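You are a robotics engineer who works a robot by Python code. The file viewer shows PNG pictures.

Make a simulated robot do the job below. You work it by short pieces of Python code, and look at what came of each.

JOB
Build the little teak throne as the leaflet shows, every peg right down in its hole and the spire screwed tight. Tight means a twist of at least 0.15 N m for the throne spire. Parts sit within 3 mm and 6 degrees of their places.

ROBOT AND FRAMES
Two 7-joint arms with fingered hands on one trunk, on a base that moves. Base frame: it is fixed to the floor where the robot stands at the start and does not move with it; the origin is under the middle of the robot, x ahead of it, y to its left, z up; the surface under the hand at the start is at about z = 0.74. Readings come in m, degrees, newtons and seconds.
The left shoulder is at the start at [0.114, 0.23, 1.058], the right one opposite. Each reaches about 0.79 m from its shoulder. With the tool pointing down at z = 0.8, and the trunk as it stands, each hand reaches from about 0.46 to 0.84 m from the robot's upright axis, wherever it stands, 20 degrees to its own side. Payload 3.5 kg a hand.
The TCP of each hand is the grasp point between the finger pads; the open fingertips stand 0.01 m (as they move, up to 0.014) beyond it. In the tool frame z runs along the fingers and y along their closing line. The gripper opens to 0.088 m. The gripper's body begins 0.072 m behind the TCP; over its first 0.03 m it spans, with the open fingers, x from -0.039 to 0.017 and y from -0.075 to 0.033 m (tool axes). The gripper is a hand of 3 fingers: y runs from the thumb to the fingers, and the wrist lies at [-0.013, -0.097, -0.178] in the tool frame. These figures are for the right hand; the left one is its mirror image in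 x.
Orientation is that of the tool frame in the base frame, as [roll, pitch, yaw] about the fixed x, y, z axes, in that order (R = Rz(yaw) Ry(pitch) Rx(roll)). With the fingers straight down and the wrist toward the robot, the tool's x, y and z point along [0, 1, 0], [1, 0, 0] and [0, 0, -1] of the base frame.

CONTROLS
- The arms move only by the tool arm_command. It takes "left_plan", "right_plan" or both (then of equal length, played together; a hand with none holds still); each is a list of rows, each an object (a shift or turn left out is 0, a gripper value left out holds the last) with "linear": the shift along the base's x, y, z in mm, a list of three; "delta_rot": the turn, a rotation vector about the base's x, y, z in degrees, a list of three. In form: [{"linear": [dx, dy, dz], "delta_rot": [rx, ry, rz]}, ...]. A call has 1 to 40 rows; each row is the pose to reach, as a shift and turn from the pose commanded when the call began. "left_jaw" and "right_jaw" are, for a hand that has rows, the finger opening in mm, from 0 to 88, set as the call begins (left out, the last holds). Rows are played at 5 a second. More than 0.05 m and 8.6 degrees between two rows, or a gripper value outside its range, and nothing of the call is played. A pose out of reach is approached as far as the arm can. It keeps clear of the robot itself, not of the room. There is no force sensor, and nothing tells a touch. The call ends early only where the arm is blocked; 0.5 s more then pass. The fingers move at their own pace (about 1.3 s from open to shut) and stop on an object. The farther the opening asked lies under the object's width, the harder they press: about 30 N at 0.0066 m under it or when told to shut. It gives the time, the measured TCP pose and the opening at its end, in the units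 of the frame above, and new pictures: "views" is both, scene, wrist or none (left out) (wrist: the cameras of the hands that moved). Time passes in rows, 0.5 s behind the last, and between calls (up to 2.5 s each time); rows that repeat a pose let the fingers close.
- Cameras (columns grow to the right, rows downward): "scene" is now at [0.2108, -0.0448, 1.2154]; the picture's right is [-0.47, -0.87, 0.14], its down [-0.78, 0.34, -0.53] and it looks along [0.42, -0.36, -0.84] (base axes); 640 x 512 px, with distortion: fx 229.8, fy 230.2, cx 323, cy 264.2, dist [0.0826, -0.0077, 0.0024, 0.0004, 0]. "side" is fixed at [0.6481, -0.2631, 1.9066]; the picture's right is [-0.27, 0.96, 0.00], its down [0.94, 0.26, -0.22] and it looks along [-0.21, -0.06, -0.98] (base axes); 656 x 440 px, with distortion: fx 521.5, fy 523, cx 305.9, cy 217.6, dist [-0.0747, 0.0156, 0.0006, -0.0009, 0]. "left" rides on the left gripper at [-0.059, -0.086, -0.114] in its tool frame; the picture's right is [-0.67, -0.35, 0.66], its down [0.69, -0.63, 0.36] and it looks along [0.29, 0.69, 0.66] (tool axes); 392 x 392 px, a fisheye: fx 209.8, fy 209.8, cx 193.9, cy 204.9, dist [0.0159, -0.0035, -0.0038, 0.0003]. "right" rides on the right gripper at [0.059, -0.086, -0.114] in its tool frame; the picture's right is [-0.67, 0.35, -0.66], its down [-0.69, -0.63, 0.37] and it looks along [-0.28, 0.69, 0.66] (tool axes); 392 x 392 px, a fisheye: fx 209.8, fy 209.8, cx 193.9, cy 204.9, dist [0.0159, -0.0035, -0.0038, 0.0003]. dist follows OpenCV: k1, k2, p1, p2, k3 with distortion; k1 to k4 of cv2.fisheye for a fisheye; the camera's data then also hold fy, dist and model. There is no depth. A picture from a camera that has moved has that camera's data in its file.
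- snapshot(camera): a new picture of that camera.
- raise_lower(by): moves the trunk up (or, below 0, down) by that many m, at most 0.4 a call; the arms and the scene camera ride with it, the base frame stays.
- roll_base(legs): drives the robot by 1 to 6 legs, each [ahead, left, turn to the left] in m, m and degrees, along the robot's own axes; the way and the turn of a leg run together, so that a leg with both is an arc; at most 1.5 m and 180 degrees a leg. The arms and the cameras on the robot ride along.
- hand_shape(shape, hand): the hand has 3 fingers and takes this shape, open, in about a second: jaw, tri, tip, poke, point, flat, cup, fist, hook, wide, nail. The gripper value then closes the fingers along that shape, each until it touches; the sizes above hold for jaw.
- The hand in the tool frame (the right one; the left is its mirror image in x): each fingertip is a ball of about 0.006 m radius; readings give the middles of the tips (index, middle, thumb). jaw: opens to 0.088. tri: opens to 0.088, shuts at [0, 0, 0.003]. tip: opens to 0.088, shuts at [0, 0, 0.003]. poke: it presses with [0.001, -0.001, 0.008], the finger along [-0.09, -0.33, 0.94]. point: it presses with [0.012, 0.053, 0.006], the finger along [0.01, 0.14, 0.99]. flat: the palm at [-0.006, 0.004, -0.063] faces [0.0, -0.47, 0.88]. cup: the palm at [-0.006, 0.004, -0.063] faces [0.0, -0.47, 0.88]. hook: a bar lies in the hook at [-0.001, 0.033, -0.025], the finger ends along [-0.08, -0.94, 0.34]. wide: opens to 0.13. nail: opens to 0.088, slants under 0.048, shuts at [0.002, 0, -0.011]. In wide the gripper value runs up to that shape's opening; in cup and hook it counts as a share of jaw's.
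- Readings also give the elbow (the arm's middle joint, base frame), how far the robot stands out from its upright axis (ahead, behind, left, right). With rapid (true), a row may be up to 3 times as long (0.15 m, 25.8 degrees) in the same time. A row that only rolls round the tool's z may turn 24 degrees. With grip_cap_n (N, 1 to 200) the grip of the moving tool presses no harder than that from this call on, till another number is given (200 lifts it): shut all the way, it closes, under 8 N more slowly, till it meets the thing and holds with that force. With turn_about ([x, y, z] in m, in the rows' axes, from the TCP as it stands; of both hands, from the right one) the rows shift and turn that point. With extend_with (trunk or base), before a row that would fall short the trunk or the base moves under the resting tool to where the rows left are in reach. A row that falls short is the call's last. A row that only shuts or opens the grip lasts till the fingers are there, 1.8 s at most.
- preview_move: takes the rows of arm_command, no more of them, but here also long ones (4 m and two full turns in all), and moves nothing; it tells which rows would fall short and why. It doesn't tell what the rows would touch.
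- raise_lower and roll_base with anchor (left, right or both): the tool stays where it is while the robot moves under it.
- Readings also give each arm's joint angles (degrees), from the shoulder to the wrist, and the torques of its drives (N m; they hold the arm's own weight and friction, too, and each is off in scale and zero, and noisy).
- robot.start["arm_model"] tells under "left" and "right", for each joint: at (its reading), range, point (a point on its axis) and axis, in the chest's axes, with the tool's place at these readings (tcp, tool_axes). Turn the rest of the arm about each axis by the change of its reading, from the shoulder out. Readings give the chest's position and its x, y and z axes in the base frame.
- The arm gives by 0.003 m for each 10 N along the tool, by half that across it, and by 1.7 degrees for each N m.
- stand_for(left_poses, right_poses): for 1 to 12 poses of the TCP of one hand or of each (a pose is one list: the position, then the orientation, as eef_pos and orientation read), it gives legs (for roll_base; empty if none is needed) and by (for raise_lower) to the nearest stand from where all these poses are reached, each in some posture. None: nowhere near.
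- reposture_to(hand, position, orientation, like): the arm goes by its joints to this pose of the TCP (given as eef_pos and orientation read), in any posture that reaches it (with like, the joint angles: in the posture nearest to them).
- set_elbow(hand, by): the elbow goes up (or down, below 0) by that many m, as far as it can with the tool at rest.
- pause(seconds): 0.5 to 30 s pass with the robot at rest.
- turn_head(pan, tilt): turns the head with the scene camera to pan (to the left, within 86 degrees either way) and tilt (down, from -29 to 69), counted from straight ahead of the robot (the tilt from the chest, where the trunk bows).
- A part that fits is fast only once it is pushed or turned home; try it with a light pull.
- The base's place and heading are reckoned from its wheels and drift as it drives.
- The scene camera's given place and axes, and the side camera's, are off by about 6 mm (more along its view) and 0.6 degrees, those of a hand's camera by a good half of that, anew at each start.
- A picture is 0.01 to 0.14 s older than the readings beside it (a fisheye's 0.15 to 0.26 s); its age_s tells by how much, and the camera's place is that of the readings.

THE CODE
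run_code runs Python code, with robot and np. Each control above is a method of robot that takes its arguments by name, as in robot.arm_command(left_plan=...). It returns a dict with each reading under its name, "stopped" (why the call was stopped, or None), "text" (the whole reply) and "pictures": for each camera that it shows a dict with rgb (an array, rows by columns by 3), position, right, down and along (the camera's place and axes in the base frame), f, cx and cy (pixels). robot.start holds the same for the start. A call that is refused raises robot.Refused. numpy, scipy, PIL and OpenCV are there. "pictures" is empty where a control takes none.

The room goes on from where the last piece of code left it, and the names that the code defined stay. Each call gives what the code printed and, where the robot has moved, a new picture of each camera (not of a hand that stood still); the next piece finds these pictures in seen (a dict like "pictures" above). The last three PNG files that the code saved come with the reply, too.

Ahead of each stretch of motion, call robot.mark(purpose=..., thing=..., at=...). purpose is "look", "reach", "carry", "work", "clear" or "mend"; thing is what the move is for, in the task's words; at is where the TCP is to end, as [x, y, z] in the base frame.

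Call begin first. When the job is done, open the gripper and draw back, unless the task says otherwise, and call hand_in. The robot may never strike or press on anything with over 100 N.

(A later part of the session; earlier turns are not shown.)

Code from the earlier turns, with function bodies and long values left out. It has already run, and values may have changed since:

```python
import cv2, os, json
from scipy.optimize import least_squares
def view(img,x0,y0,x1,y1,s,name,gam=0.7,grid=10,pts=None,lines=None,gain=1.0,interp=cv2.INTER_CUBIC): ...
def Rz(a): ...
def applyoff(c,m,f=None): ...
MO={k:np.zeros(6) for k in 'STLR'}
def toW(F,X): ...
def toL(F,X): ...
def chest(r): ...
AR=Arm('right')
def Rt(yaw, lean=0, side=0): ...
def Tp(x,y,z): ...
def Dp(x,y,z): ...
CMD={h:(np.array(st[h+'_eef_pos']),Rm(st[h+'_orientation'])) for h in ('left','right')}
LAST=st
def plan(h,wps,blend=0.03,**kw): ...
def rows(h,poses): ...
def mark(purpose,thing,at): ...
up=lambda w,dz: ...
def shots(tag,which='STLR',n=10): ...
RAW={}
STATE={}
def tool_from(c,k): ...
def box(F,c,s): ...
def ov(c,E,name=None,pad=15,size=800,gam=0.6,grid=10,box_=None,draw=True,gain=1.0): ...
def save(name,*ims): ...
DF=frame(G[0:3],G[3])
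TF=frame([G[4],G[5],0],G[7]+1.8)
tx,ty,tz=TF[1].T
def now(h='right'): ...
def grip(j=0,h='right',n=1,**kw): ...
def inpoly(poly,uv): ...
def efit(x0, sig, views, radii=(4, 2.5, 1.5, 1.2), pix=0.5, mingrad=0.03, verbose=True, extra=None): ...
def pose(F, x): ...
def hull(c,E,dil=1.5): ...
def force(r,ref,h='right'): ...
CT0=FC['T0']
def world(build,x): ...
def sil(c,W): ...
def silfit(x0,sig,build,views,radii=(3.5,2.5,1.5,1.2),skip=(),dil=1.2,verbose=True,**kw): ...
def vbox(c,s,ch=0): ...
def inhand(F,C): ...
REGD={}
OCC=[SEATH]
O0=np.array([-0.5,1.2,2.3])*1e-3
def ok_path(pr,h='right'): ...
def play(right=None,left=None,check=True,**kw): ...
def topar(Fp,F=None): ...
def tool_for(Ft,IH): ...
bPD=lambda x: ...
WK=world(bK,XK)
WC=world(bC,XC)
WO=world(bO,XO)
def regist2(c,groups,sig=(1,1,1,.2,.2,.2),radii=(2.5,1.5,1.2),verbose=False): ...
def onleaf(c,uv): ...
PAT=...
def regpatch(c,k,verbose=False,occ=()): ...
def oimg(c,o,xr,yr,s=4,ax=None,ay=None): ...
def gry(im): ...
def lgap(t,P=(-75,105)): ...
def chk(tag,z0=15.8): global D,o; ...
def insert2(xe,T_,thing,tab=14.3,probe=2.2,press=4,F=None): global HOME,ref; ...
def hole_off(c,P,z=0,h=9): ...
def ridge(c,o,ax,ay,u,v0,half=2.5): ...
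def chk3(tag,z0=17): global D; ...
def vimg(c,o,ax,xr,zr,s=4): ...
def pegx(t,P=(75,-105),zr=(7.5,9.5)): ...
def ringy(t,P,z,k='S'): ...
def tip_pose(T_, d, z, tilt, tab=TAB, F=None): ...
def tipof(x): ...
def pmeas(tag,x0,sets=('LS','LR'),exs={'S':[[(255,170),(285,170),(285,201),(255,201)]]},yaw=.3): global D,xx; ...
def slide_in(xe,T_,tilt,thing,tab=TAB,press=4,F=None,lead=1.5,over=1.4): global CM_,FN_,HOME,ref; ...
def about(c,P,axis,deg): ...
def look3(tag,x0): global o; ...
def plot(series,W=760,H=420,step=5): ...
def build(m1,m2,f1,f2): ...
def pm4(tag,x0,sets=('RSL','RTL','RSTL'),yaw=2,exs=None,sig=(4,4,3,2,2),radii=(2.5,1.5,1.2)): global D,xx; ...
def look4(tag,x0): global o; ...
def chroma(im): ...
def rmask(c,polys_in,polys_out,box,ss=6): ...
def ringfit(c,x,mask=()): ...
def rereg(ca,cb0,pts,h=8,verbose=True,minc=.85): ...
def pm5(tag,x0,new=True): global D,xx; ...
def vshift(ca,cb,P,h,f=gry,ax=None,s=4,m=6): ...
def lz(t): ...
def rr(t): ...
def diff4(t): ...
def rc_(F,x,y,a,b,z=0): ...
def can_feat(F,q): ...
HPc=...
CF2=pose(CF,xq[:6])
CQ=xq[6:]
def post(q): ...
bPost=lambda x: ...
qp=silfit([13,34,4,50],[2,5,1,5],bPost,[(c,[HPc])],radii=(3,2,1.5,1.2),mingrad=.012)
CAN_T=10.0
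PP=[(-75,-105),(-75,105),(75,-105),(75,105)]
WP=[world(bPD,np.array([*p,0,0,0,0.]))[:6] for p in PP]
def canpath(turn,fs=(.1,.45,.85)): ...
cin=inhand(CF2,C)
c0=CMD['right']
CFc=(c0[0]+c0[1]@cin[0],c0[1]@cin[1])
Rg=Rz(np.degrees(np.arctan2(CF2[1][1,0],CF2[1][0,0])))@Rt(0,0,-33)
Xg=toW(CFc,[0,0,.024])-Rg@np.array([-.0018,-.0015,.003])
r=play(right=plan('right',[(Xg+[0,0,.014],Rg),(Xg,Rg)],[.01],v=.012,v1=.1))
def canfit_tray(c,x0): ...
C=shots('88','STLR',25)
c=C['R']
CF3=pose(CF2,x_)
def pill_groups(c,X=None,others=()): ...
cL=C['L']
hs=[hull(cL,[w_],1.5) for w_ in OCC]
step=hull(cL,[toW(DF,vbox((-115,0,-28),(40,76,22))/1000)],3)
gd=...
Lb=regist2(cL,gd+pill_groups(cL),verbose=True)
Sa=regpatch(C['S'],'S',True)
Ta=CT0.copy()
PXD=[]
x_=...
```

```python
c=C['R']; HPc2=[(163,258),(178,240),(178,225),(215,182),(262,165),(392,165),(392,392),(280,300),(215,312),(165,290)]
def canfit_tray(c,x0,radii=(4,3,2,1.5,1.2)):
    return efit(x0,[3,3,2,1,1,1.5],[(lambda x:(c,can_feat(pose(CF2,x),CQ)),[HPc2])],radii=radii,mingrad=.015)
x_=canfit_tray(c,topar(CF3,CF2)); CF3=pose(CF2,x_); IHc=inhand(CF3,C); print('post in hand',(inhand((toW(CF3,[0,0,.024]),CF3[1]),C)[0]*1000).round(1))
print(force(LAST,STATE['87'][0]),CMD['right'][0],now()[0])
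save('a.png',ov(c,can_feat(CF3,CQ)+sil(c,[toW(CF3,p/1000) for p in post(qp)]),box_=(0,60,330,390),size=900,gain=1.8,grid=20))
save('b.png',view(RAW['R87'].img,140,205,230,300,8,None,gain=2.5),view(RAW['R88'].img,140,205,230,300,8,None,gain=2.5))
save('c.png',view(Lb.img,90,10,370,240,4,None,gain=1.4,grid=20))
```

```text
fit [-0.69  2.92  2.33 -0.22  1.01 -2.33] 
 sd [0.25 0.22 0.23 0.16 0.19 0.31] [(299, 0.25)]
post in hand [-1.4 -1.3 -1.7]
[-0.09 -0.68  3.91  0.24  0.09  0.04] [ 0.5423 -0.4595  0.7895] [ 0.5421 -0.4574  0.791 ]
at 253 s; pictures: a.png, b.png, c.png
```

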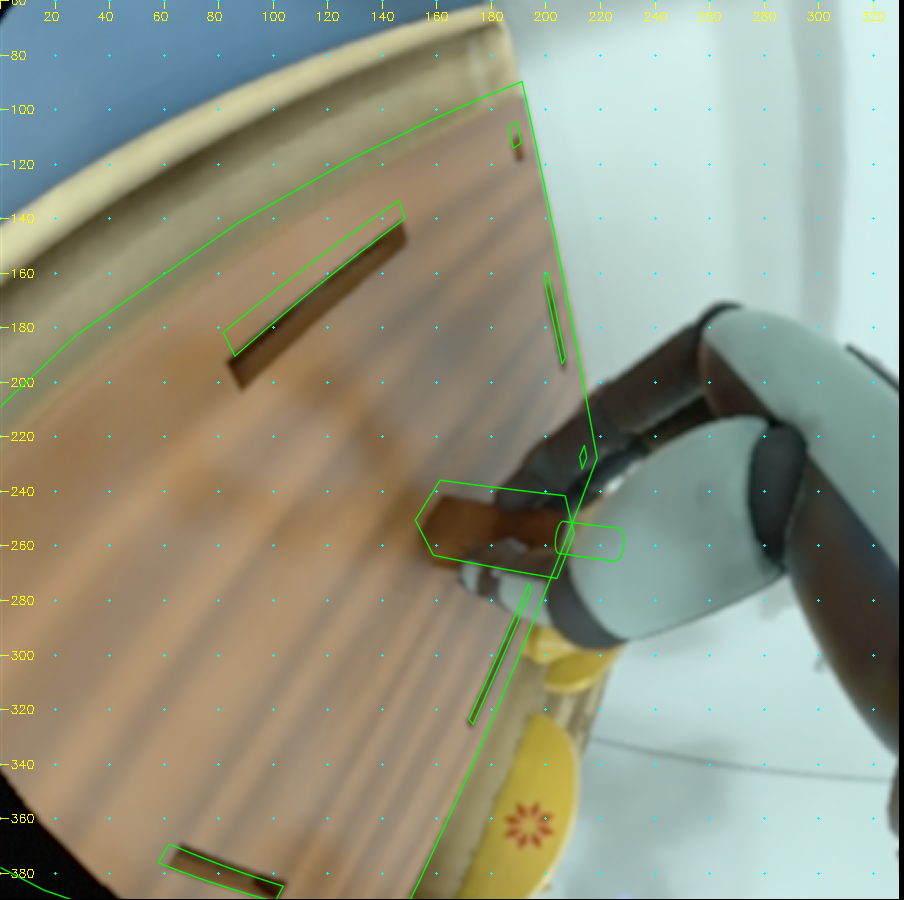

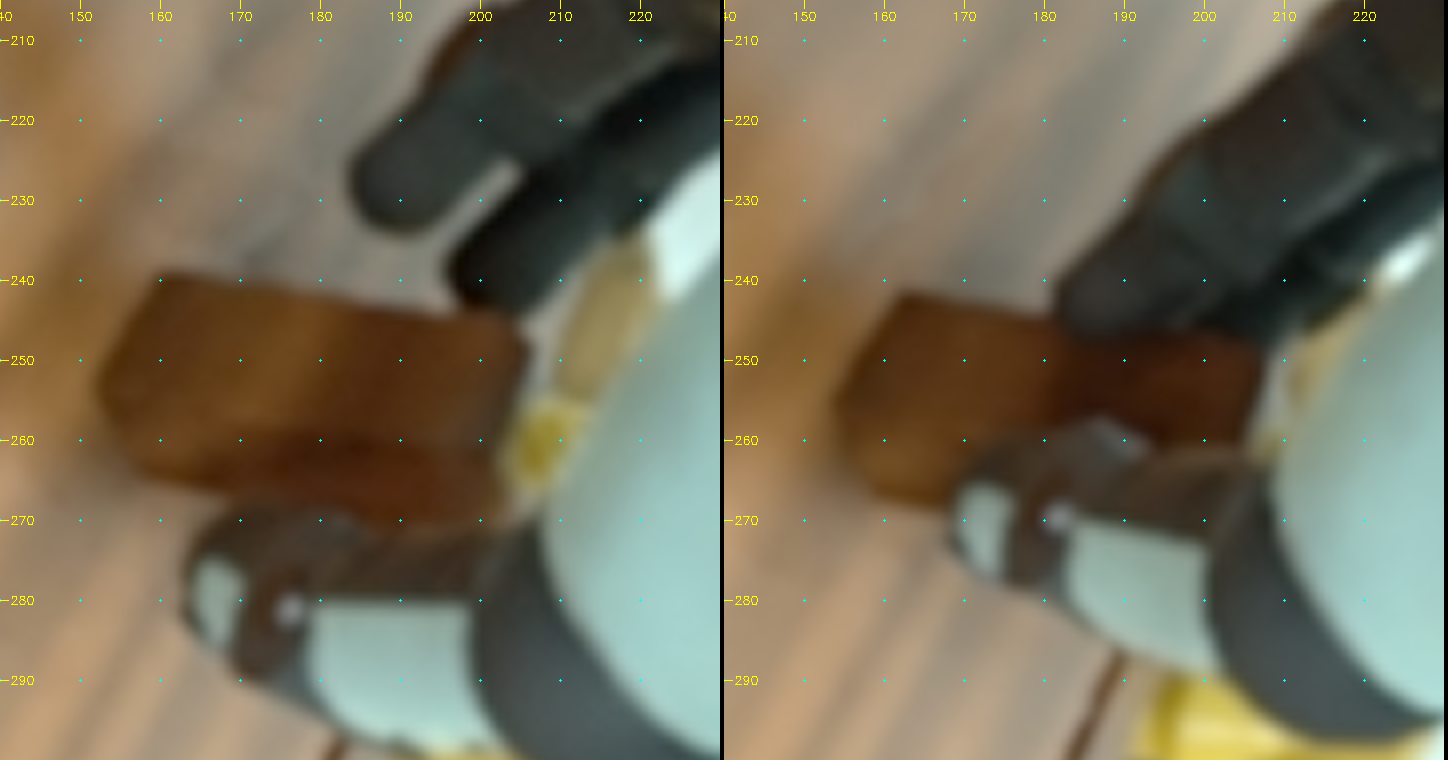

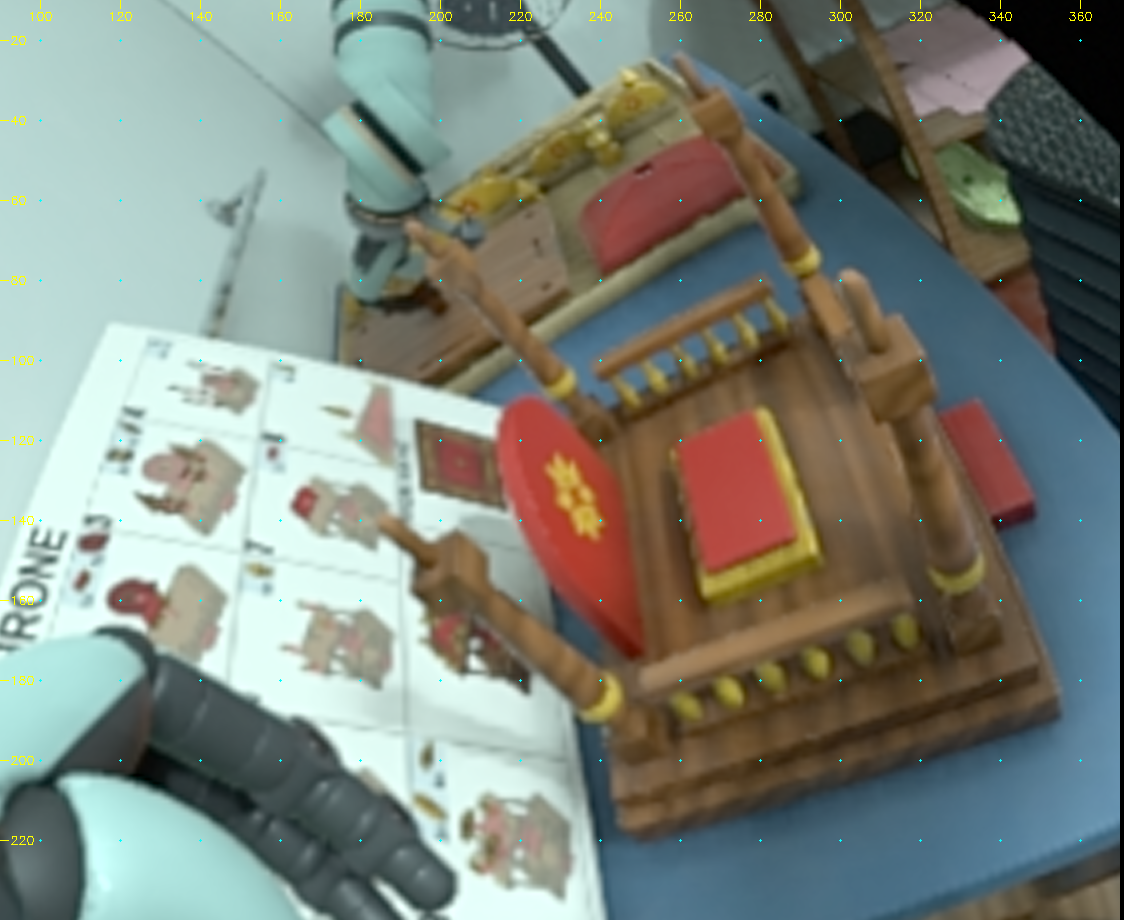

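```python
def darkfit(cams,F0,x0=None,sig=(6,6,6,3,3,4),rad=(9,5,3),masks=None,verbose=True):
    # pose from the dark holes and slots, by matching on the board's plane
    FE=[(x_,y_,8,8) for x_ in (-105,105) for y_ in (-75,75)]+[(0,75,60,5),(0,-75,60,5),(105,0,5,40),(-105,0,5,40)]
    x=np.zeros(6) if x0 is None else np.array(x0,float); x00=x.copy()
    for m in rad:
        F=pose(F0,x); obs=[]
        for ci,c in enumerate(cams):
            for fx,fy,a,b in FE:
                P=toW(F,np.array([fx,fy,0])/1000); uv=c.proj(toW(F,np.array([[fx+i*(a/2+2),fy+j*(b/2+2),0] for i in(-1,1) for j in (-1,1)])/1000)); H,W=c.img.shape[:2]
                if uv.min()<1 or (uv[:,0]>W-2).any() or (uv[:,1]>H-2).any() or (c.fish and (np.hypot(*(uv-196).T)>222).any()): continue
                if masks and any(inpoly(p,uv).any() for p in masks[ci]): continue
                s=2; im=gry(oimg(c,P,(-a/2-4-m,a/2+4+m),(-b/2-4-m,b/2+4+m),s,F[1][:,0],F[1][:,1])); t=np.ones((int((b+8)*s),int((a+8)*s)),np.float32); t[8:-8,8:-8]=0; t=cv2.GaussianBlur(t,(0,0),2.5)
                mm=cv2.matchTemplate(im,t,cv2.TM_CCOEFF_NORMED); j,i=np.unravel_index(mm.argmax(),mm.shape)
                if mm.max()>.6: obs.append((c,np.array([fx,fy,0])/1000,c.proj(P+F[1]@np.array([i/s-m,j/s-m,0])/1000)[0]))
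        f=lambda x:np.r_[np.concatenate([(c.proj(toW(pose(F0,x),p))[0]-u)/.6 for c,p,u in obs]),(x-x00)/np.array(sig)]
        s_=least_squares(f,x,loss='cauchy',f_scale=2); x=s_.x
    if verbose: print('dark',len(obs),x.round(2),np.round(np.median(abs(s_.fun[:-6]))*.6,2))
    return x
x_=darkfit([c],CF2,masks=[[HPc2]]); x_=canfit_tray(c,x_,radii=(1.5,1.2)); CF3=pose(CF2,x_); IHc=inhand(CF3,C)
print('post in hand',(inhand((toW(CF3,[0,0,.024]),CF3[1]),C)[0]*1000).round(1))
save('a.png',ov(c,can_feat(CF3,CQ)+sil(c,[toW(CF3,p/1000) for p in post(qp)]),box_=(0,60,330,390),size=800,gain=1.8,grid=20))
def onz(c,uv,z): d=c.ray(np.array(uv,float))[0]; return c.p+d*((DF[0][2]+z/1000-c.p[2])/d[2])
bx=lambda u,v,h:(int(u-h),int(v-h),int(u+h),int(v+h))
pts=[(bx(u,v,h),onz(Lb,(u,v),z)) for u,v,h,z in ((350,184,10,-22),(250,213,10,-22),(342,134,10,-22),(329,153,9,46),(240,184,9,46),(272,182,9,22),(305,171,9,22),(268,157,8,12),(291,149,8,12))]
pts+=[(bx(u,v,h),onleaf(Lb,np.array([u,v],float))) for u,v,h in ((220,220,15),(174,170,14),(134,163,11),(136,132,14),(146,107,11),(197,207,10),(121,96,8))]
PAT['L0']=PAT['L']; PAT['L']=(Lb,pts); print(regpatch(C['L'],'L',True).p-Lb.p)
```

```text
dark 2 [-0.77 -2.92  0.05  0.02 -0.12 -2.07] 0.0
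fit [-0.92 -2.6   0.43 -0.04  0.02 -1.78] 
 sd [0.12 0.15 0.11 0.09 0.07 0.1 ] [(360, 0.28)]
post in hand [-5.  -1.9  2.9]
L 16 [-0.39 -0.32 -0.25 -0.19 -0.03 -0.07] 0.01
[ 0.0001 -0.      0.0001]
at 253 s; pictures: a.png
```

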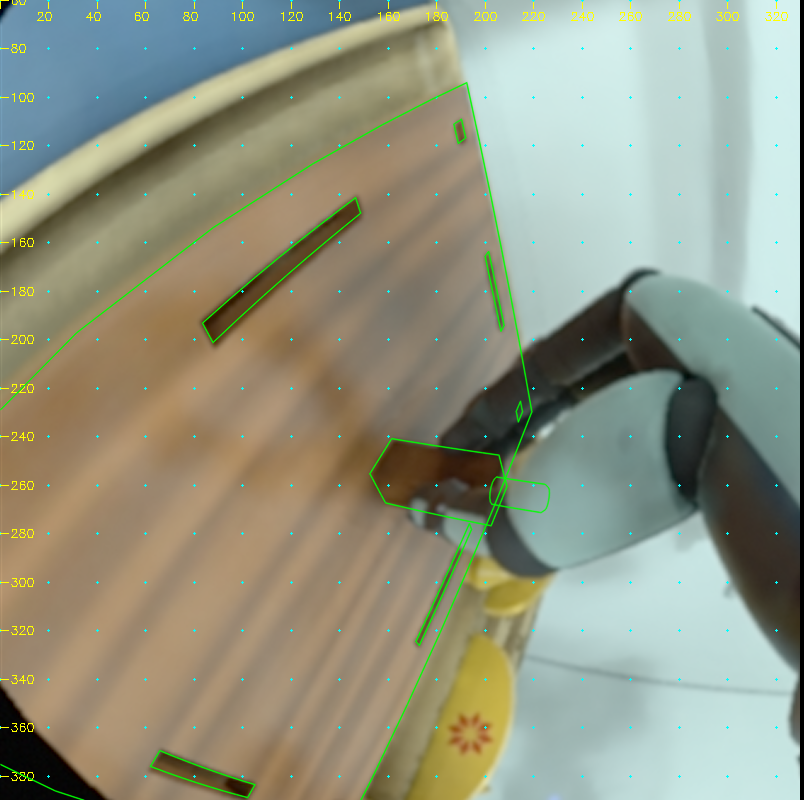

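```python
for t in ('87','88'):
    c_=applyoff(RAW['R'+t],MO['R']); p_,R_=tool_from(RAW['R'+t],'R'); tp=np.array(STATE[t][0]['right_fingertips']); print(t,c_.proj(p_+tp@R_.T).round(1).tolist())
c0=CMD['right']; mark('carry','canopy',c0[0]+[0,0,.014]); r0=LAST
r=play(right=[up(c0,z) for z in (.003,.008,.014)]); print(force(r,STATE['87'][0]),(np.array(r['right_fingertips'])*1000).round(1).tolist())
C=shots('89','RST',15); c=C['R']
x_=darkfit([c],CF2,x0=topar(CF3,CF2)+[0,0,12,0,0,0],masks=[[HPc2]]); x_=canfit_tray(c,x_,radii=(2,1.5,1.2)); CF4=pose(CF2,x_); IHc=inhand(CF4,C)
print('post in hand',(inhand((toW(CF4,[0,0,.024]),CF4[1]),C)[0]*1000).round(1))
save('a.png',ov(c,can_feat(CF4,CQ)+sil(c,[toW(CF4,p/1000) for p in post(qp)]),box_=(0,40,350,390),size=800,gain=1.8,grid=20))
```

```text
87 [[189.7, 227.5], [202.7, 240.0], [172.3, 278.3]]
88 [[189.4, 243.9], [197.2, 251.4], [178.9, 266.6]]
t=254.1 right pos [ 0.5418 -0.4587  0.8062] err [-0.5  0.8  2.7] rot [ 0.01 -0.27 -0.17] w 9.8 tq [10.51, 3.09, 5.95, -1.53, -0.81, -0.54, 0.0] stop None
[ 2.1   0.23  1.5  -0.24  0.18 -0.25] [[1.9, 7.9, 2.8], [-9.2, 8.2, 1.5], [0.8, -12.8, 1.7]]
dark 1 [ 2.48 -1.81 15.35  0.88  0.   -3.68] 0.02
fit [ 2.07 -2.05 15.26  1.42  0.24 -4.4 ] 
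 sd [0.15 0.17 0.17 0.13 0.16 0.23] [(275, 0.54)]
post in hand [-5.3  0.7  3.1]
at 254 s; pictures: scene, right, side, a.png
```

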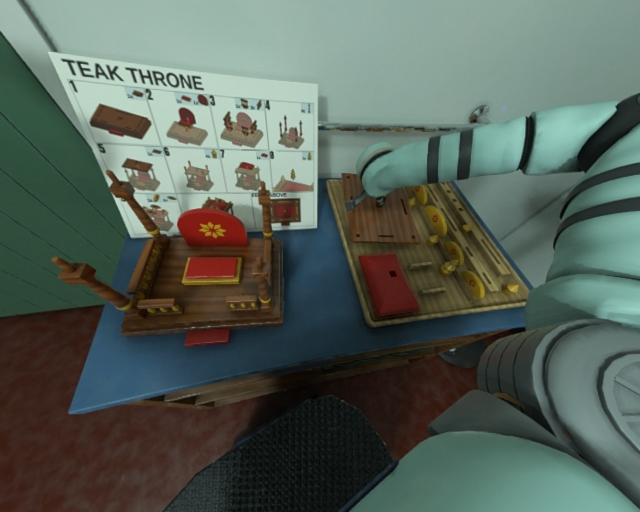

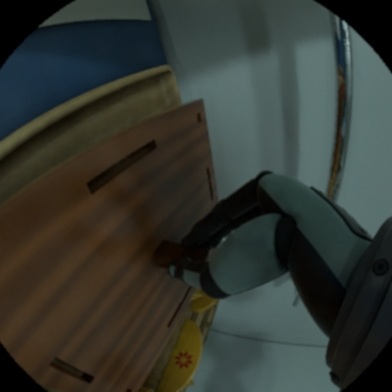

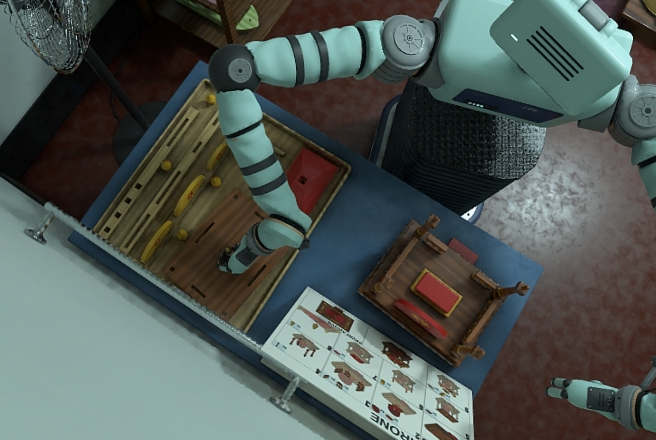

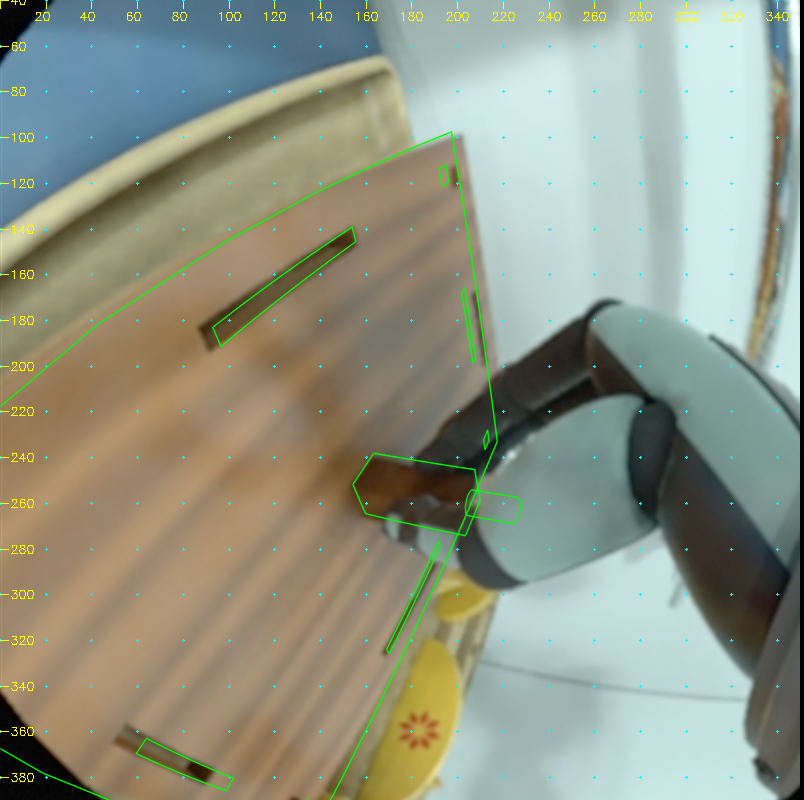

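```python
def manfit(obs,F0,x0,sig=(20,20,20,10,10,10)):
    x0=np.array(x0,float)
    f=lambda x:np.r_[np.concatenate([c_.proj(toW(pose(F0,x),np.array(p,float)/1000))[0]-u for c_,p,u in obs]),(x-x0)/np.array(sig)]
    s_=least_squares(f,x0); print('man',s_.x.round(2),np.abs(s_.fun[:-6]).max().round(1)); return s_.x
x_=manfit([(c,(-30,75,0),(88.5,187)),(c,(30,75,0),(155,143)),(c,(-105,20,0),(52,361)),(c,(-105,-20,0),(93,379)),(c,(105,75,0),(199,117.5)),(c,(105,20,0),(208,168)),(c,(-30,-75,0),(169,326)),(c,(122,92,0),(202.5,99))],CF2,x_)
x_=canfit_tray(c,x_,radii=(1.5,1.2)); CF4=pose(CF2,x_); IHc=inhand(CF4,C)
print('post in hand',(inhand((toW(CF4,[0,0,.024]),CF4[1]),C)[0]*1000).round(1))
save('a.png',ov(c,can_feat(CF4,CQ)+sil(c,[toW(CF4,p/1000) for p in post(qp)]),box_=(0,40,350,390),size=700,gain=1.8,grid=20),view(c.img,140,205,230,293,8,None,gain=2.5))
```

```text
man [ 0.87 -2.04 15.59 -0.21 -3.27 -5.  ] 1.1
fit [ 0.76 -1.88 14.87  0.28 -3.27 -4.8 ] 
 sd [0.12 0.14 0.1  0.09 0.07 0.09] [(424, 0.28)]
post in hand [-4.5 -2.   3.1]
at 254 s; pictures: a.png
```

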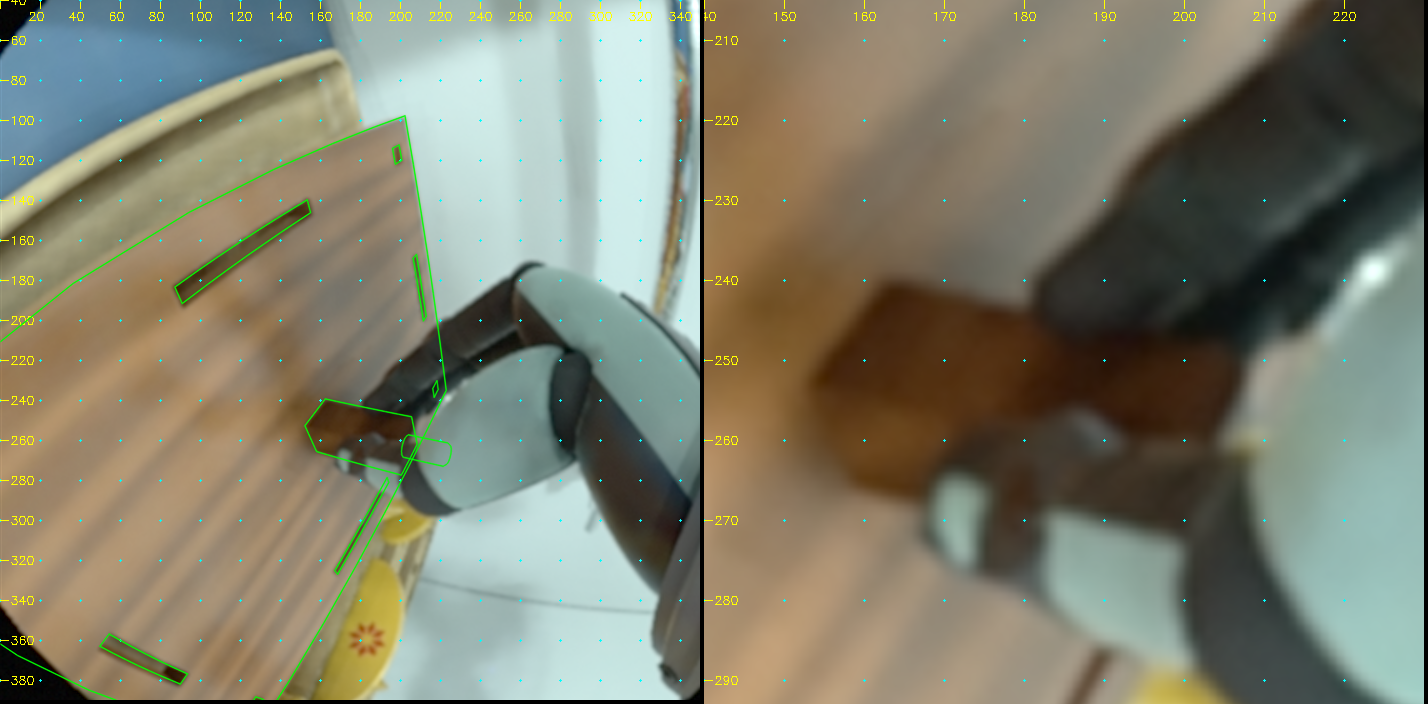

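```python
for t,F_ in (('87',pose(CF2,[-0.02,.27,.31,.07,.18,-.38])),('88',CF3),('89',CF4)):
    p_,R_=tool_from(RAW['R'+t],'R'); tp=np.array(STATE[t][0]['right_fingertips']); print(t,(toL(F_,p_+tp@R_.T)*1000).round(1).tolist())
p_,R_=tool_from(RAW['R89'],'R'); tp=np.array(LAST['right_fingertips'])
circ=lambda P:P+np.array([(c.R[:,0]*np.cos(a)+c.R[:,1]*np.sin(a))*.006 for a in np.linspace(0,6.283,30)])
save('a.png',ov(c,box(CF4,(0,0,18),(14.2,14.2,36))+[(circ(p_+R_@t_),(255,0,255)) for t_ in tp],box_=(145,220,220,295),size=900,gain=2.6))
```

```text
87 [[23.3, 6.3, 18.3], [22.5, -5.7, 26.9], [-19.6, 2.2, 21.7]]
88 [[9.9, 5.6, 22.0], [10.7, -2.8, 26.1], [-10.3, 4.7, 22.2]]
89 [[9.3, 6.3, 20.2], [10.6, -2.2, 27.3], [-11.2, 4.3, 22.8]]
at 254 s; pictures: a.png
```

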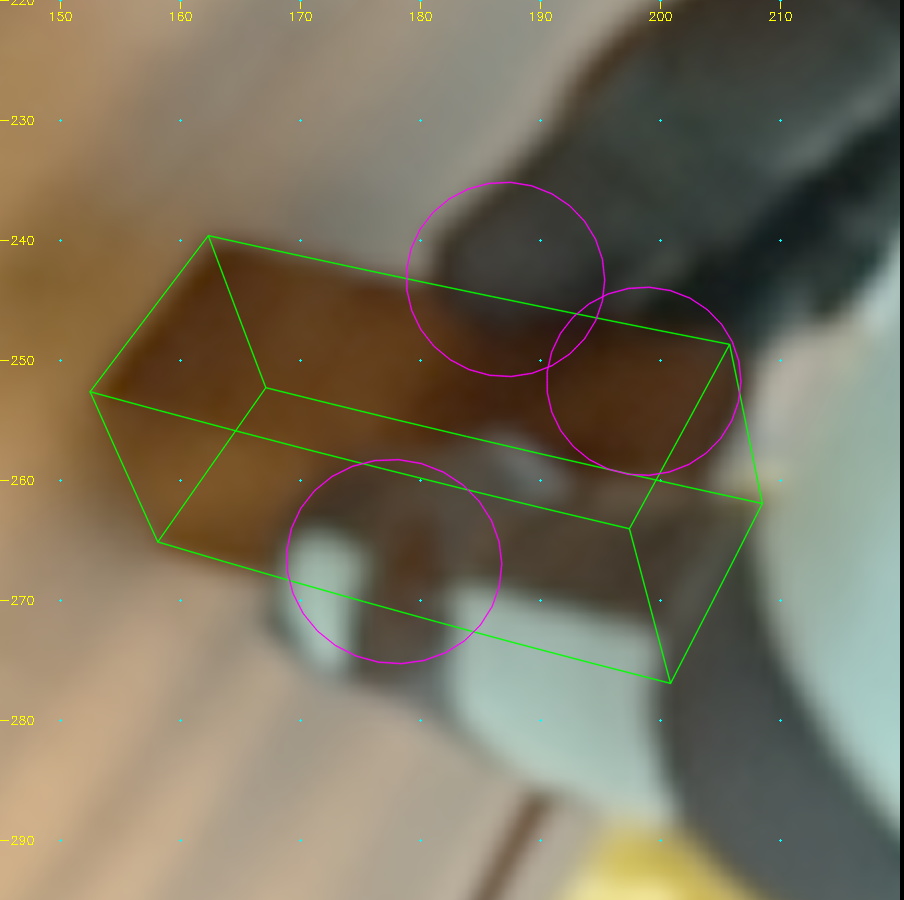

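```python
cp=canpath(90)[:-1]; cp[0]=(CF2[0]+[0,0,.06],Rz(-2)@CF2[1]); cp[-1]=(Dp(0,0,217),cp[-1][1]); cp.append((Dp(0,0,201),cp[-1][1]))
wps=[tool_for(F_,IHc) for F_ in cp]; wps=[(p-O0,R_) for p,R_ in wps]
pr=plan('right',wps,[.03,.05,.06,.1,.08,.012],v=.038,w=6.5,v0=.3,v1=.06,acc=.2); print(len(pr),ok_path(pr))
cor=np.array([[i*122,j*92,-10] for i in(-1,1) for j in (-1,1)])/1000
for p,R_ in pr[::2]:
    F_=(p+O0+R_@IHc[0],R_@IHc[1]); W=toW(F_,cor); print((toL(TF,F_[0])*1000).round(0),'max tray x',round(toL(TF,W)[:,0].max()*1000),'min z',round(W[:,2].min()*1000),'max dais y',round(toL(DF,W)[:,1].max()*1000),'max dais x',round(toL(DF,W)[:,0].max()*1000))
```

```text
24 (True, 'every row is in reach')
[  3.  -2. 791.] max tray x 134 min z 776 max dais y -308 max dais x 337
[ -3.   0. 832.] max tray x 124 min z 821 max dais y -302 max dais x 332
[-38.   3. 892.] max tray x 84 min z 881 max dais y -297 max dais x 301
[-53.  26. 960.] max tray x 80 min z 950 max dais y -260 max dais x 294
[-73.  73. 982.] max tray x 74 min z 972 max dais y -195 max dais x 281
[-92. 125. 991.] max tray x 61 min z 981 max dais y -134 max dais x 260
[-109.  183.  995.] max tray x 42 min z 985 max dais y -73 max dais x 232
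[-125.  245.  996.] max tray x 16 min z 986 max dais y -17 max dais x 198
[-143.  313.  997.] max tray x -18 min z 987 max dais y 39 max dais x 155
[-158.  368.  997.] max tray x -45 min z 987 max dais y 83 max dais x 121
[-169.  405.  997.] max tray x -64 min z 987 max dais y 113 max dais x 99
[-172.  416.  985.] max tray x -69 min z 975 max dais y 122 max dais x 92
at 254 s; pictures: scene, side
```

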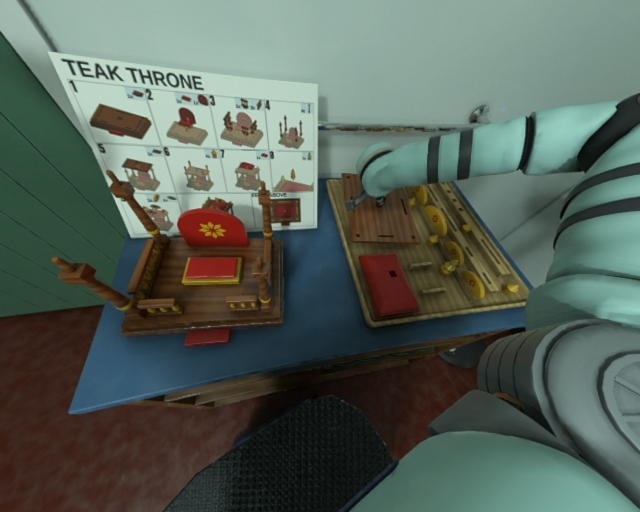

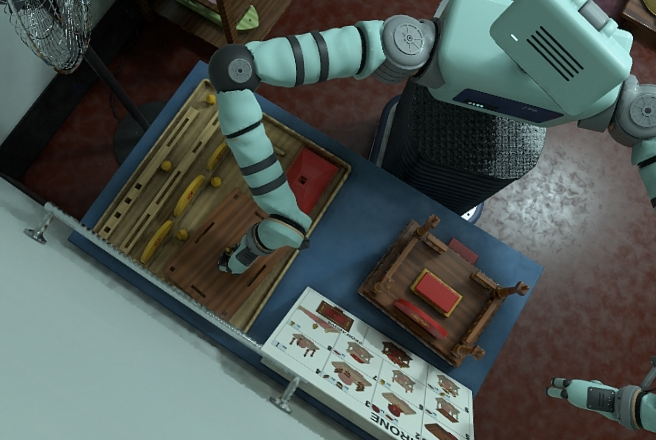

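```python
mark('carry','canopy',pr[-1][0]+O0); r=play(right=pr); print(r['right_joint angles'],(np.array(r['right_fingertips'])*1000).round(1).tolist())
def cams2(tag,n=20):
    C=shots(tag,'STLR',n); D={'L':regpatch(C['L'],'L',True),'S':regpatch(C['S'],'S',True),'R':C['R']}
    D['T']=CT0.copy(); D['T'].img=C['T'].img
    for k in D: REGD[k+tag]=(C[k].nom,D[k])
    return D
D=cams2('90'); CD=pose(DF,[0,0,0,0,0,90])
p_,R_=tool_from(RAW['R90'],'R'); Fp=(p_+R_@IHc[0],R_@IHc[1]); xc=topar(Fp,CD); print(xc)
def cshow(F_,D):
    E=can_feat(F_,CQ)+[(rc_(F_,0,0,CQ[4],CQ[5],-CAN_T),(0,255,255))]
    pins=lambda c:[(e,(255,0,255)) for w_ in WP for e in sil(c,[w_[5]])]
    save('a.png',*[ov(D[k],E+pins(D[k]),size=780,gain=1.6,pad=5,grid=20) for k in 'LT'])
    save('b.png',ov(D['S'],E+pins(D['S']),size=780,gain=1.6,pad=5,grid=20),ov(D['R'],E+pins(D['R']),box_=(0,40,350,390),size=780,gain=1.6,grid=20))
cshow(Fp,D)
```

```text
t=260.0 right pos [ 0.4931 -0.0071  1.0069] err [-1.2  1.1  3.7] rot [ 0.09 -0.09 -0.1 ] w 9.2 tq [11.86, 3.54, 6.22, -2.99, -0.72, 0.04, -0.06] stop None
[129.2, 57.8, -82.1, 123.3, 94.1, -72.2, 41.7] [[2.3, 8.1, 3.2], [-10.1, 8.1, 2.9], [-1.0, -13.4, 2.9]]
L 15 [ 0.16  0.52 -0.15 -0.21 -0.24  0.02] 0.05
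S 3 [-0.12 -0.51  0.18  0.06  0.    0.13] 0.04
[ -0.1735   1.5211 200.6824  -0.1715  -0.1179  -0.176 ]
at 260 s; pictures: scene, right, side, a.png, b.png
```

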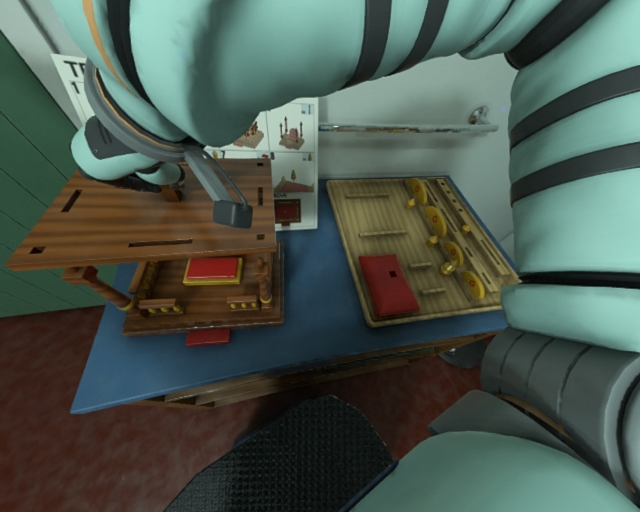

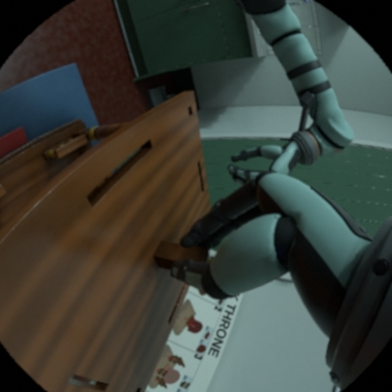

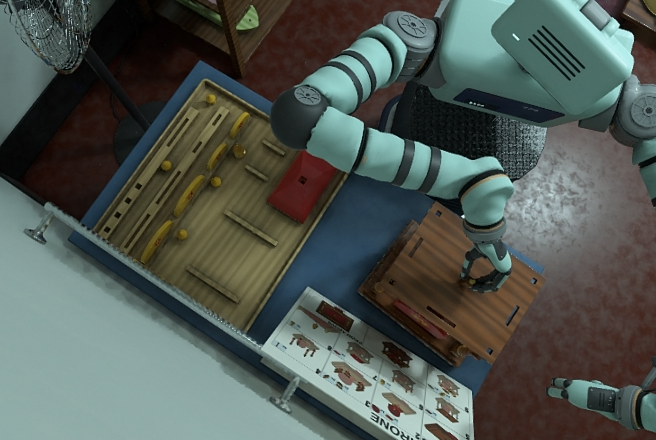

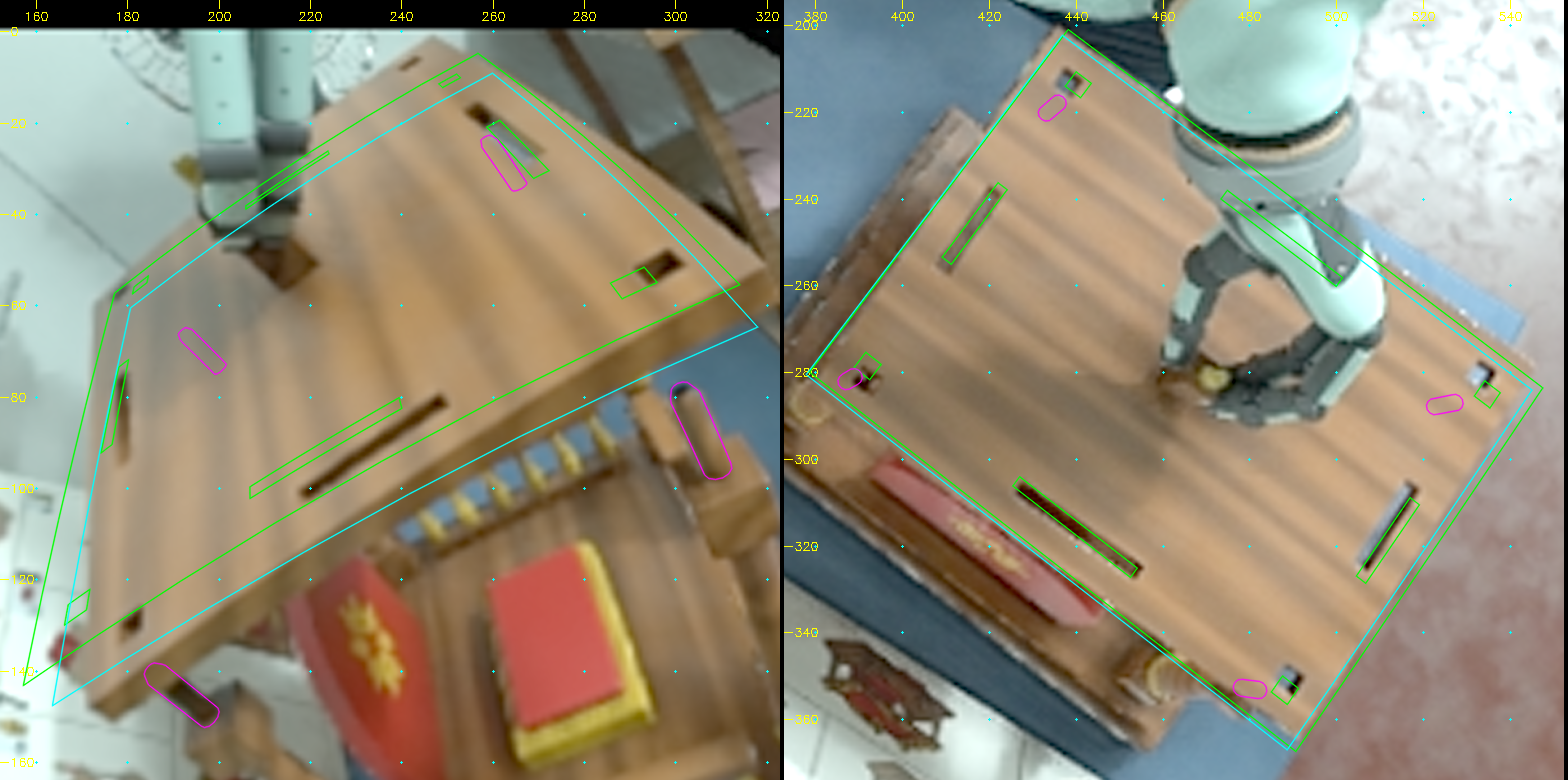

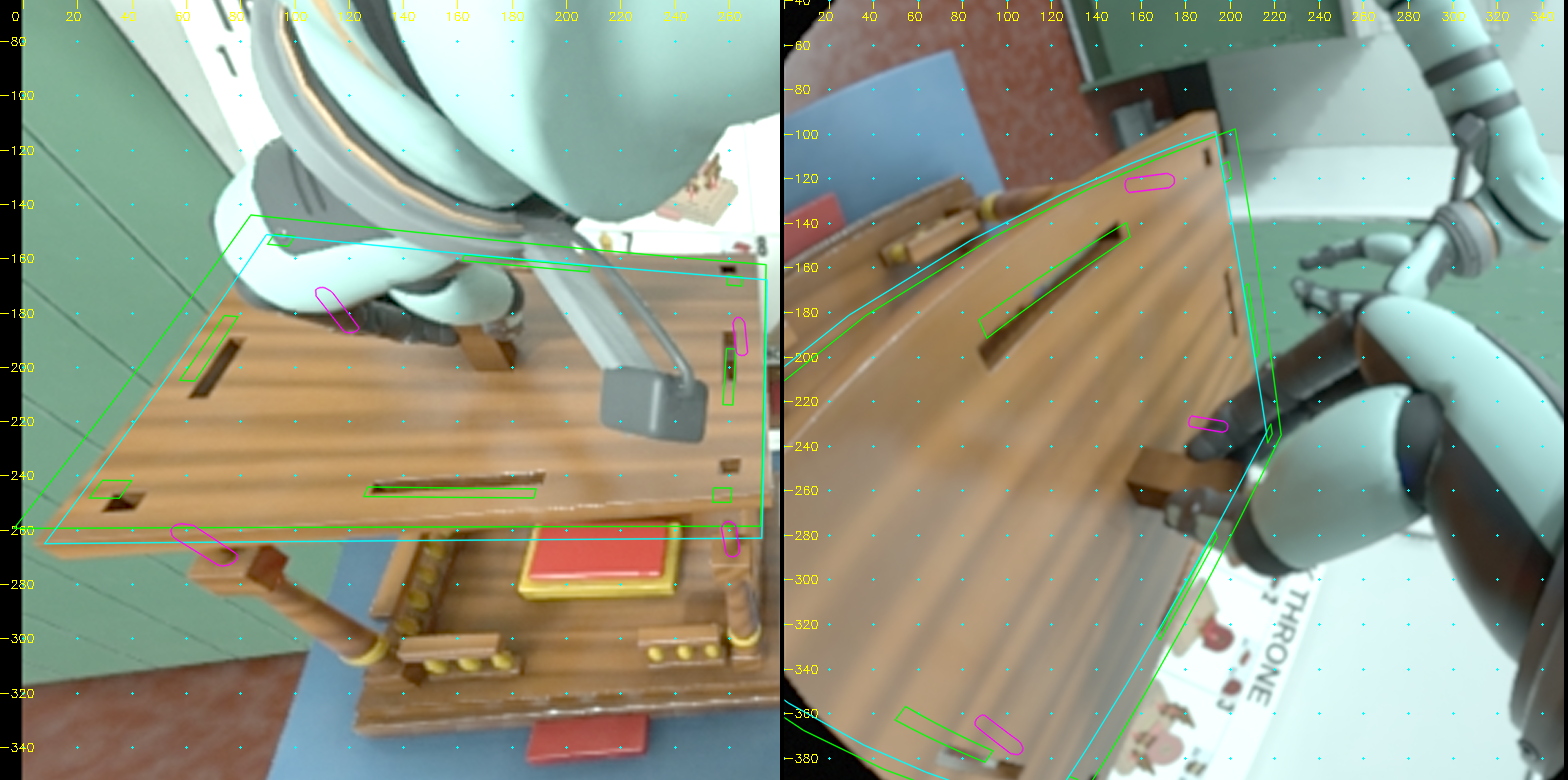

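```python
Sref=Sa
ptsS=[(bx(u,v,h),onz(Sref,(u,v),z)) for u,v,h,z in ((126,328,9,-20),(279,320,9,-20),(190,340,9,-25),(226,337,9,-25),(165,307,11,24),(243,303,11,24),(126,303,9,46),(265,298,8,46),(372,322,10,-22),(76,408,10,-38),(330,186,9,-22),(188,279,7,12),(238,279,7,12))]
ptsS+=[(bx(u,v,h),onleaf(Sref,np.array([u,v],float))) for u,v,h in ((296,216,9),(310,190,9))]+[(bx(478,115,11),Tp(185,-312,923))]
PAT['S0']=PAT['S']; PAT['S']=(Sref,ptsS)
D=cams2('90'); cT,cL,cS=D['T'],D['L'],D['S']
xc=manfit([(cT,(-105,75,0),(438,213)),(cT,(105,75,0),(533,281)),(cT,(105,-75,0),(489.5,351)),(cT,(-105,-75,0),(391,281.5)),(cL,(105,75,0),(297,51)),(cL,(105,-75,0),(180.5,130)),(cL,(-105,75,0),(241.5,7)),(cS,(105,75,0),(36,250)),(cS,(-105,75,0),(260,236.5)),(cS,(-105,-75,0),(259,164))],CD,xc)
MK={'L':[[(188,0),(224,0),(222,58),(196,56),(188,36)]],'T':[[(455,190),(515,190),(515,298),(455,298)]],'S':[[(65,100),(255,100),(245,175),(256,230),(208,230),(185,205),(158,205),(65,180)]]}
def cfit(D,x0,keys='LST',radii=(2,1.5,1.2),verbose=True):
    x=efit(x0,[3,3,3,2,2,2],[((lambda x,k=k:(D[k],can_feat(pose(CD,x),CQ))),MK[k]) for k in keys],radii=radii,mingrad=.015,verbose=False)
    F_=pose(CD,x); hb=toL(DF,toW(F_,np.array([[-105,75,-CAN_T],[105,75,-CAN_T],[-105,-75,-CAN_T],[105,-75,-CAN_T]])/1000))*1000-np.c_[PP,[173.2]*4]
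    if verbose: print(keys,x.round(2),'holes-pins',hb.round(1).tolist())
    return x
for ks in ('LS','LT','ST','L','S'): cfit(D,xc,ks)
xc=cfit(D,xc); cshow(pose(CD,xc),D)
```

```text
L 15 [ 0.16  0.51 -0.14 -0.21 -0.25  0.01] 0.05
S 13 [-0.65  0.36  0.26  0.01 -0.04  0.01] 0.12
man [ -0.66   1.98 201.38   3.77   3.82   3.14] 1.5
LS [ -0.41   1.03 201.06   3.52   3.81   2.81] holes-pins [[4.0, -4.3, 29.4], [-6.7, -5.0, 15.8], [3.5, 2.8, 20.0], [-7.2, 2.1, 6.4]]
LT [ -1.19   1.75 201.23   3.17   4.17   3.41] holes-pins [[4.4, -5.8, 29.8], [-8.5, -6.7, 14.9], [3.9, 2.8, 21.2], [-9.0, 1.9, 6.3]]
ST [ -1.19   1.41 201.74   3.36   3.6    2.8 ] holes-pins [[3.6, -5.0, 29.5], [-7.1, -5.7, 16.6], [3.1, 2.0, 20.5], [-7.5, 1.4, 7.6]]
L [ -1.03   1.67 201.13   2.94   4.06   3.93] holes-pins [[5.5, -6.2, 29.2], [-9.3, -7.3, 14.8], [4.9, 3.8, 21.2], [-9.8, 2.7, 6.7]]
S [ -1.04   1.09 201.42   3.35   3.5    2.91] holes-pins [[4.1, -5.0, 29.0], [-6.9, -5.7, 16.5], [3.6, 2.3, 20.0], [-7.4, 1.7, 7.5]]
LST [ -0.5    1.3  201.21   3.54   3.88   2.77] holes-pins [[3.6, -4.3, 29.7], [-6.9, -5.0, 15.9], [3.2, 2.6, 20.2], [-7.4, 1.9, 6.4]]
at 260 s; pictures: a.png, b.png
```

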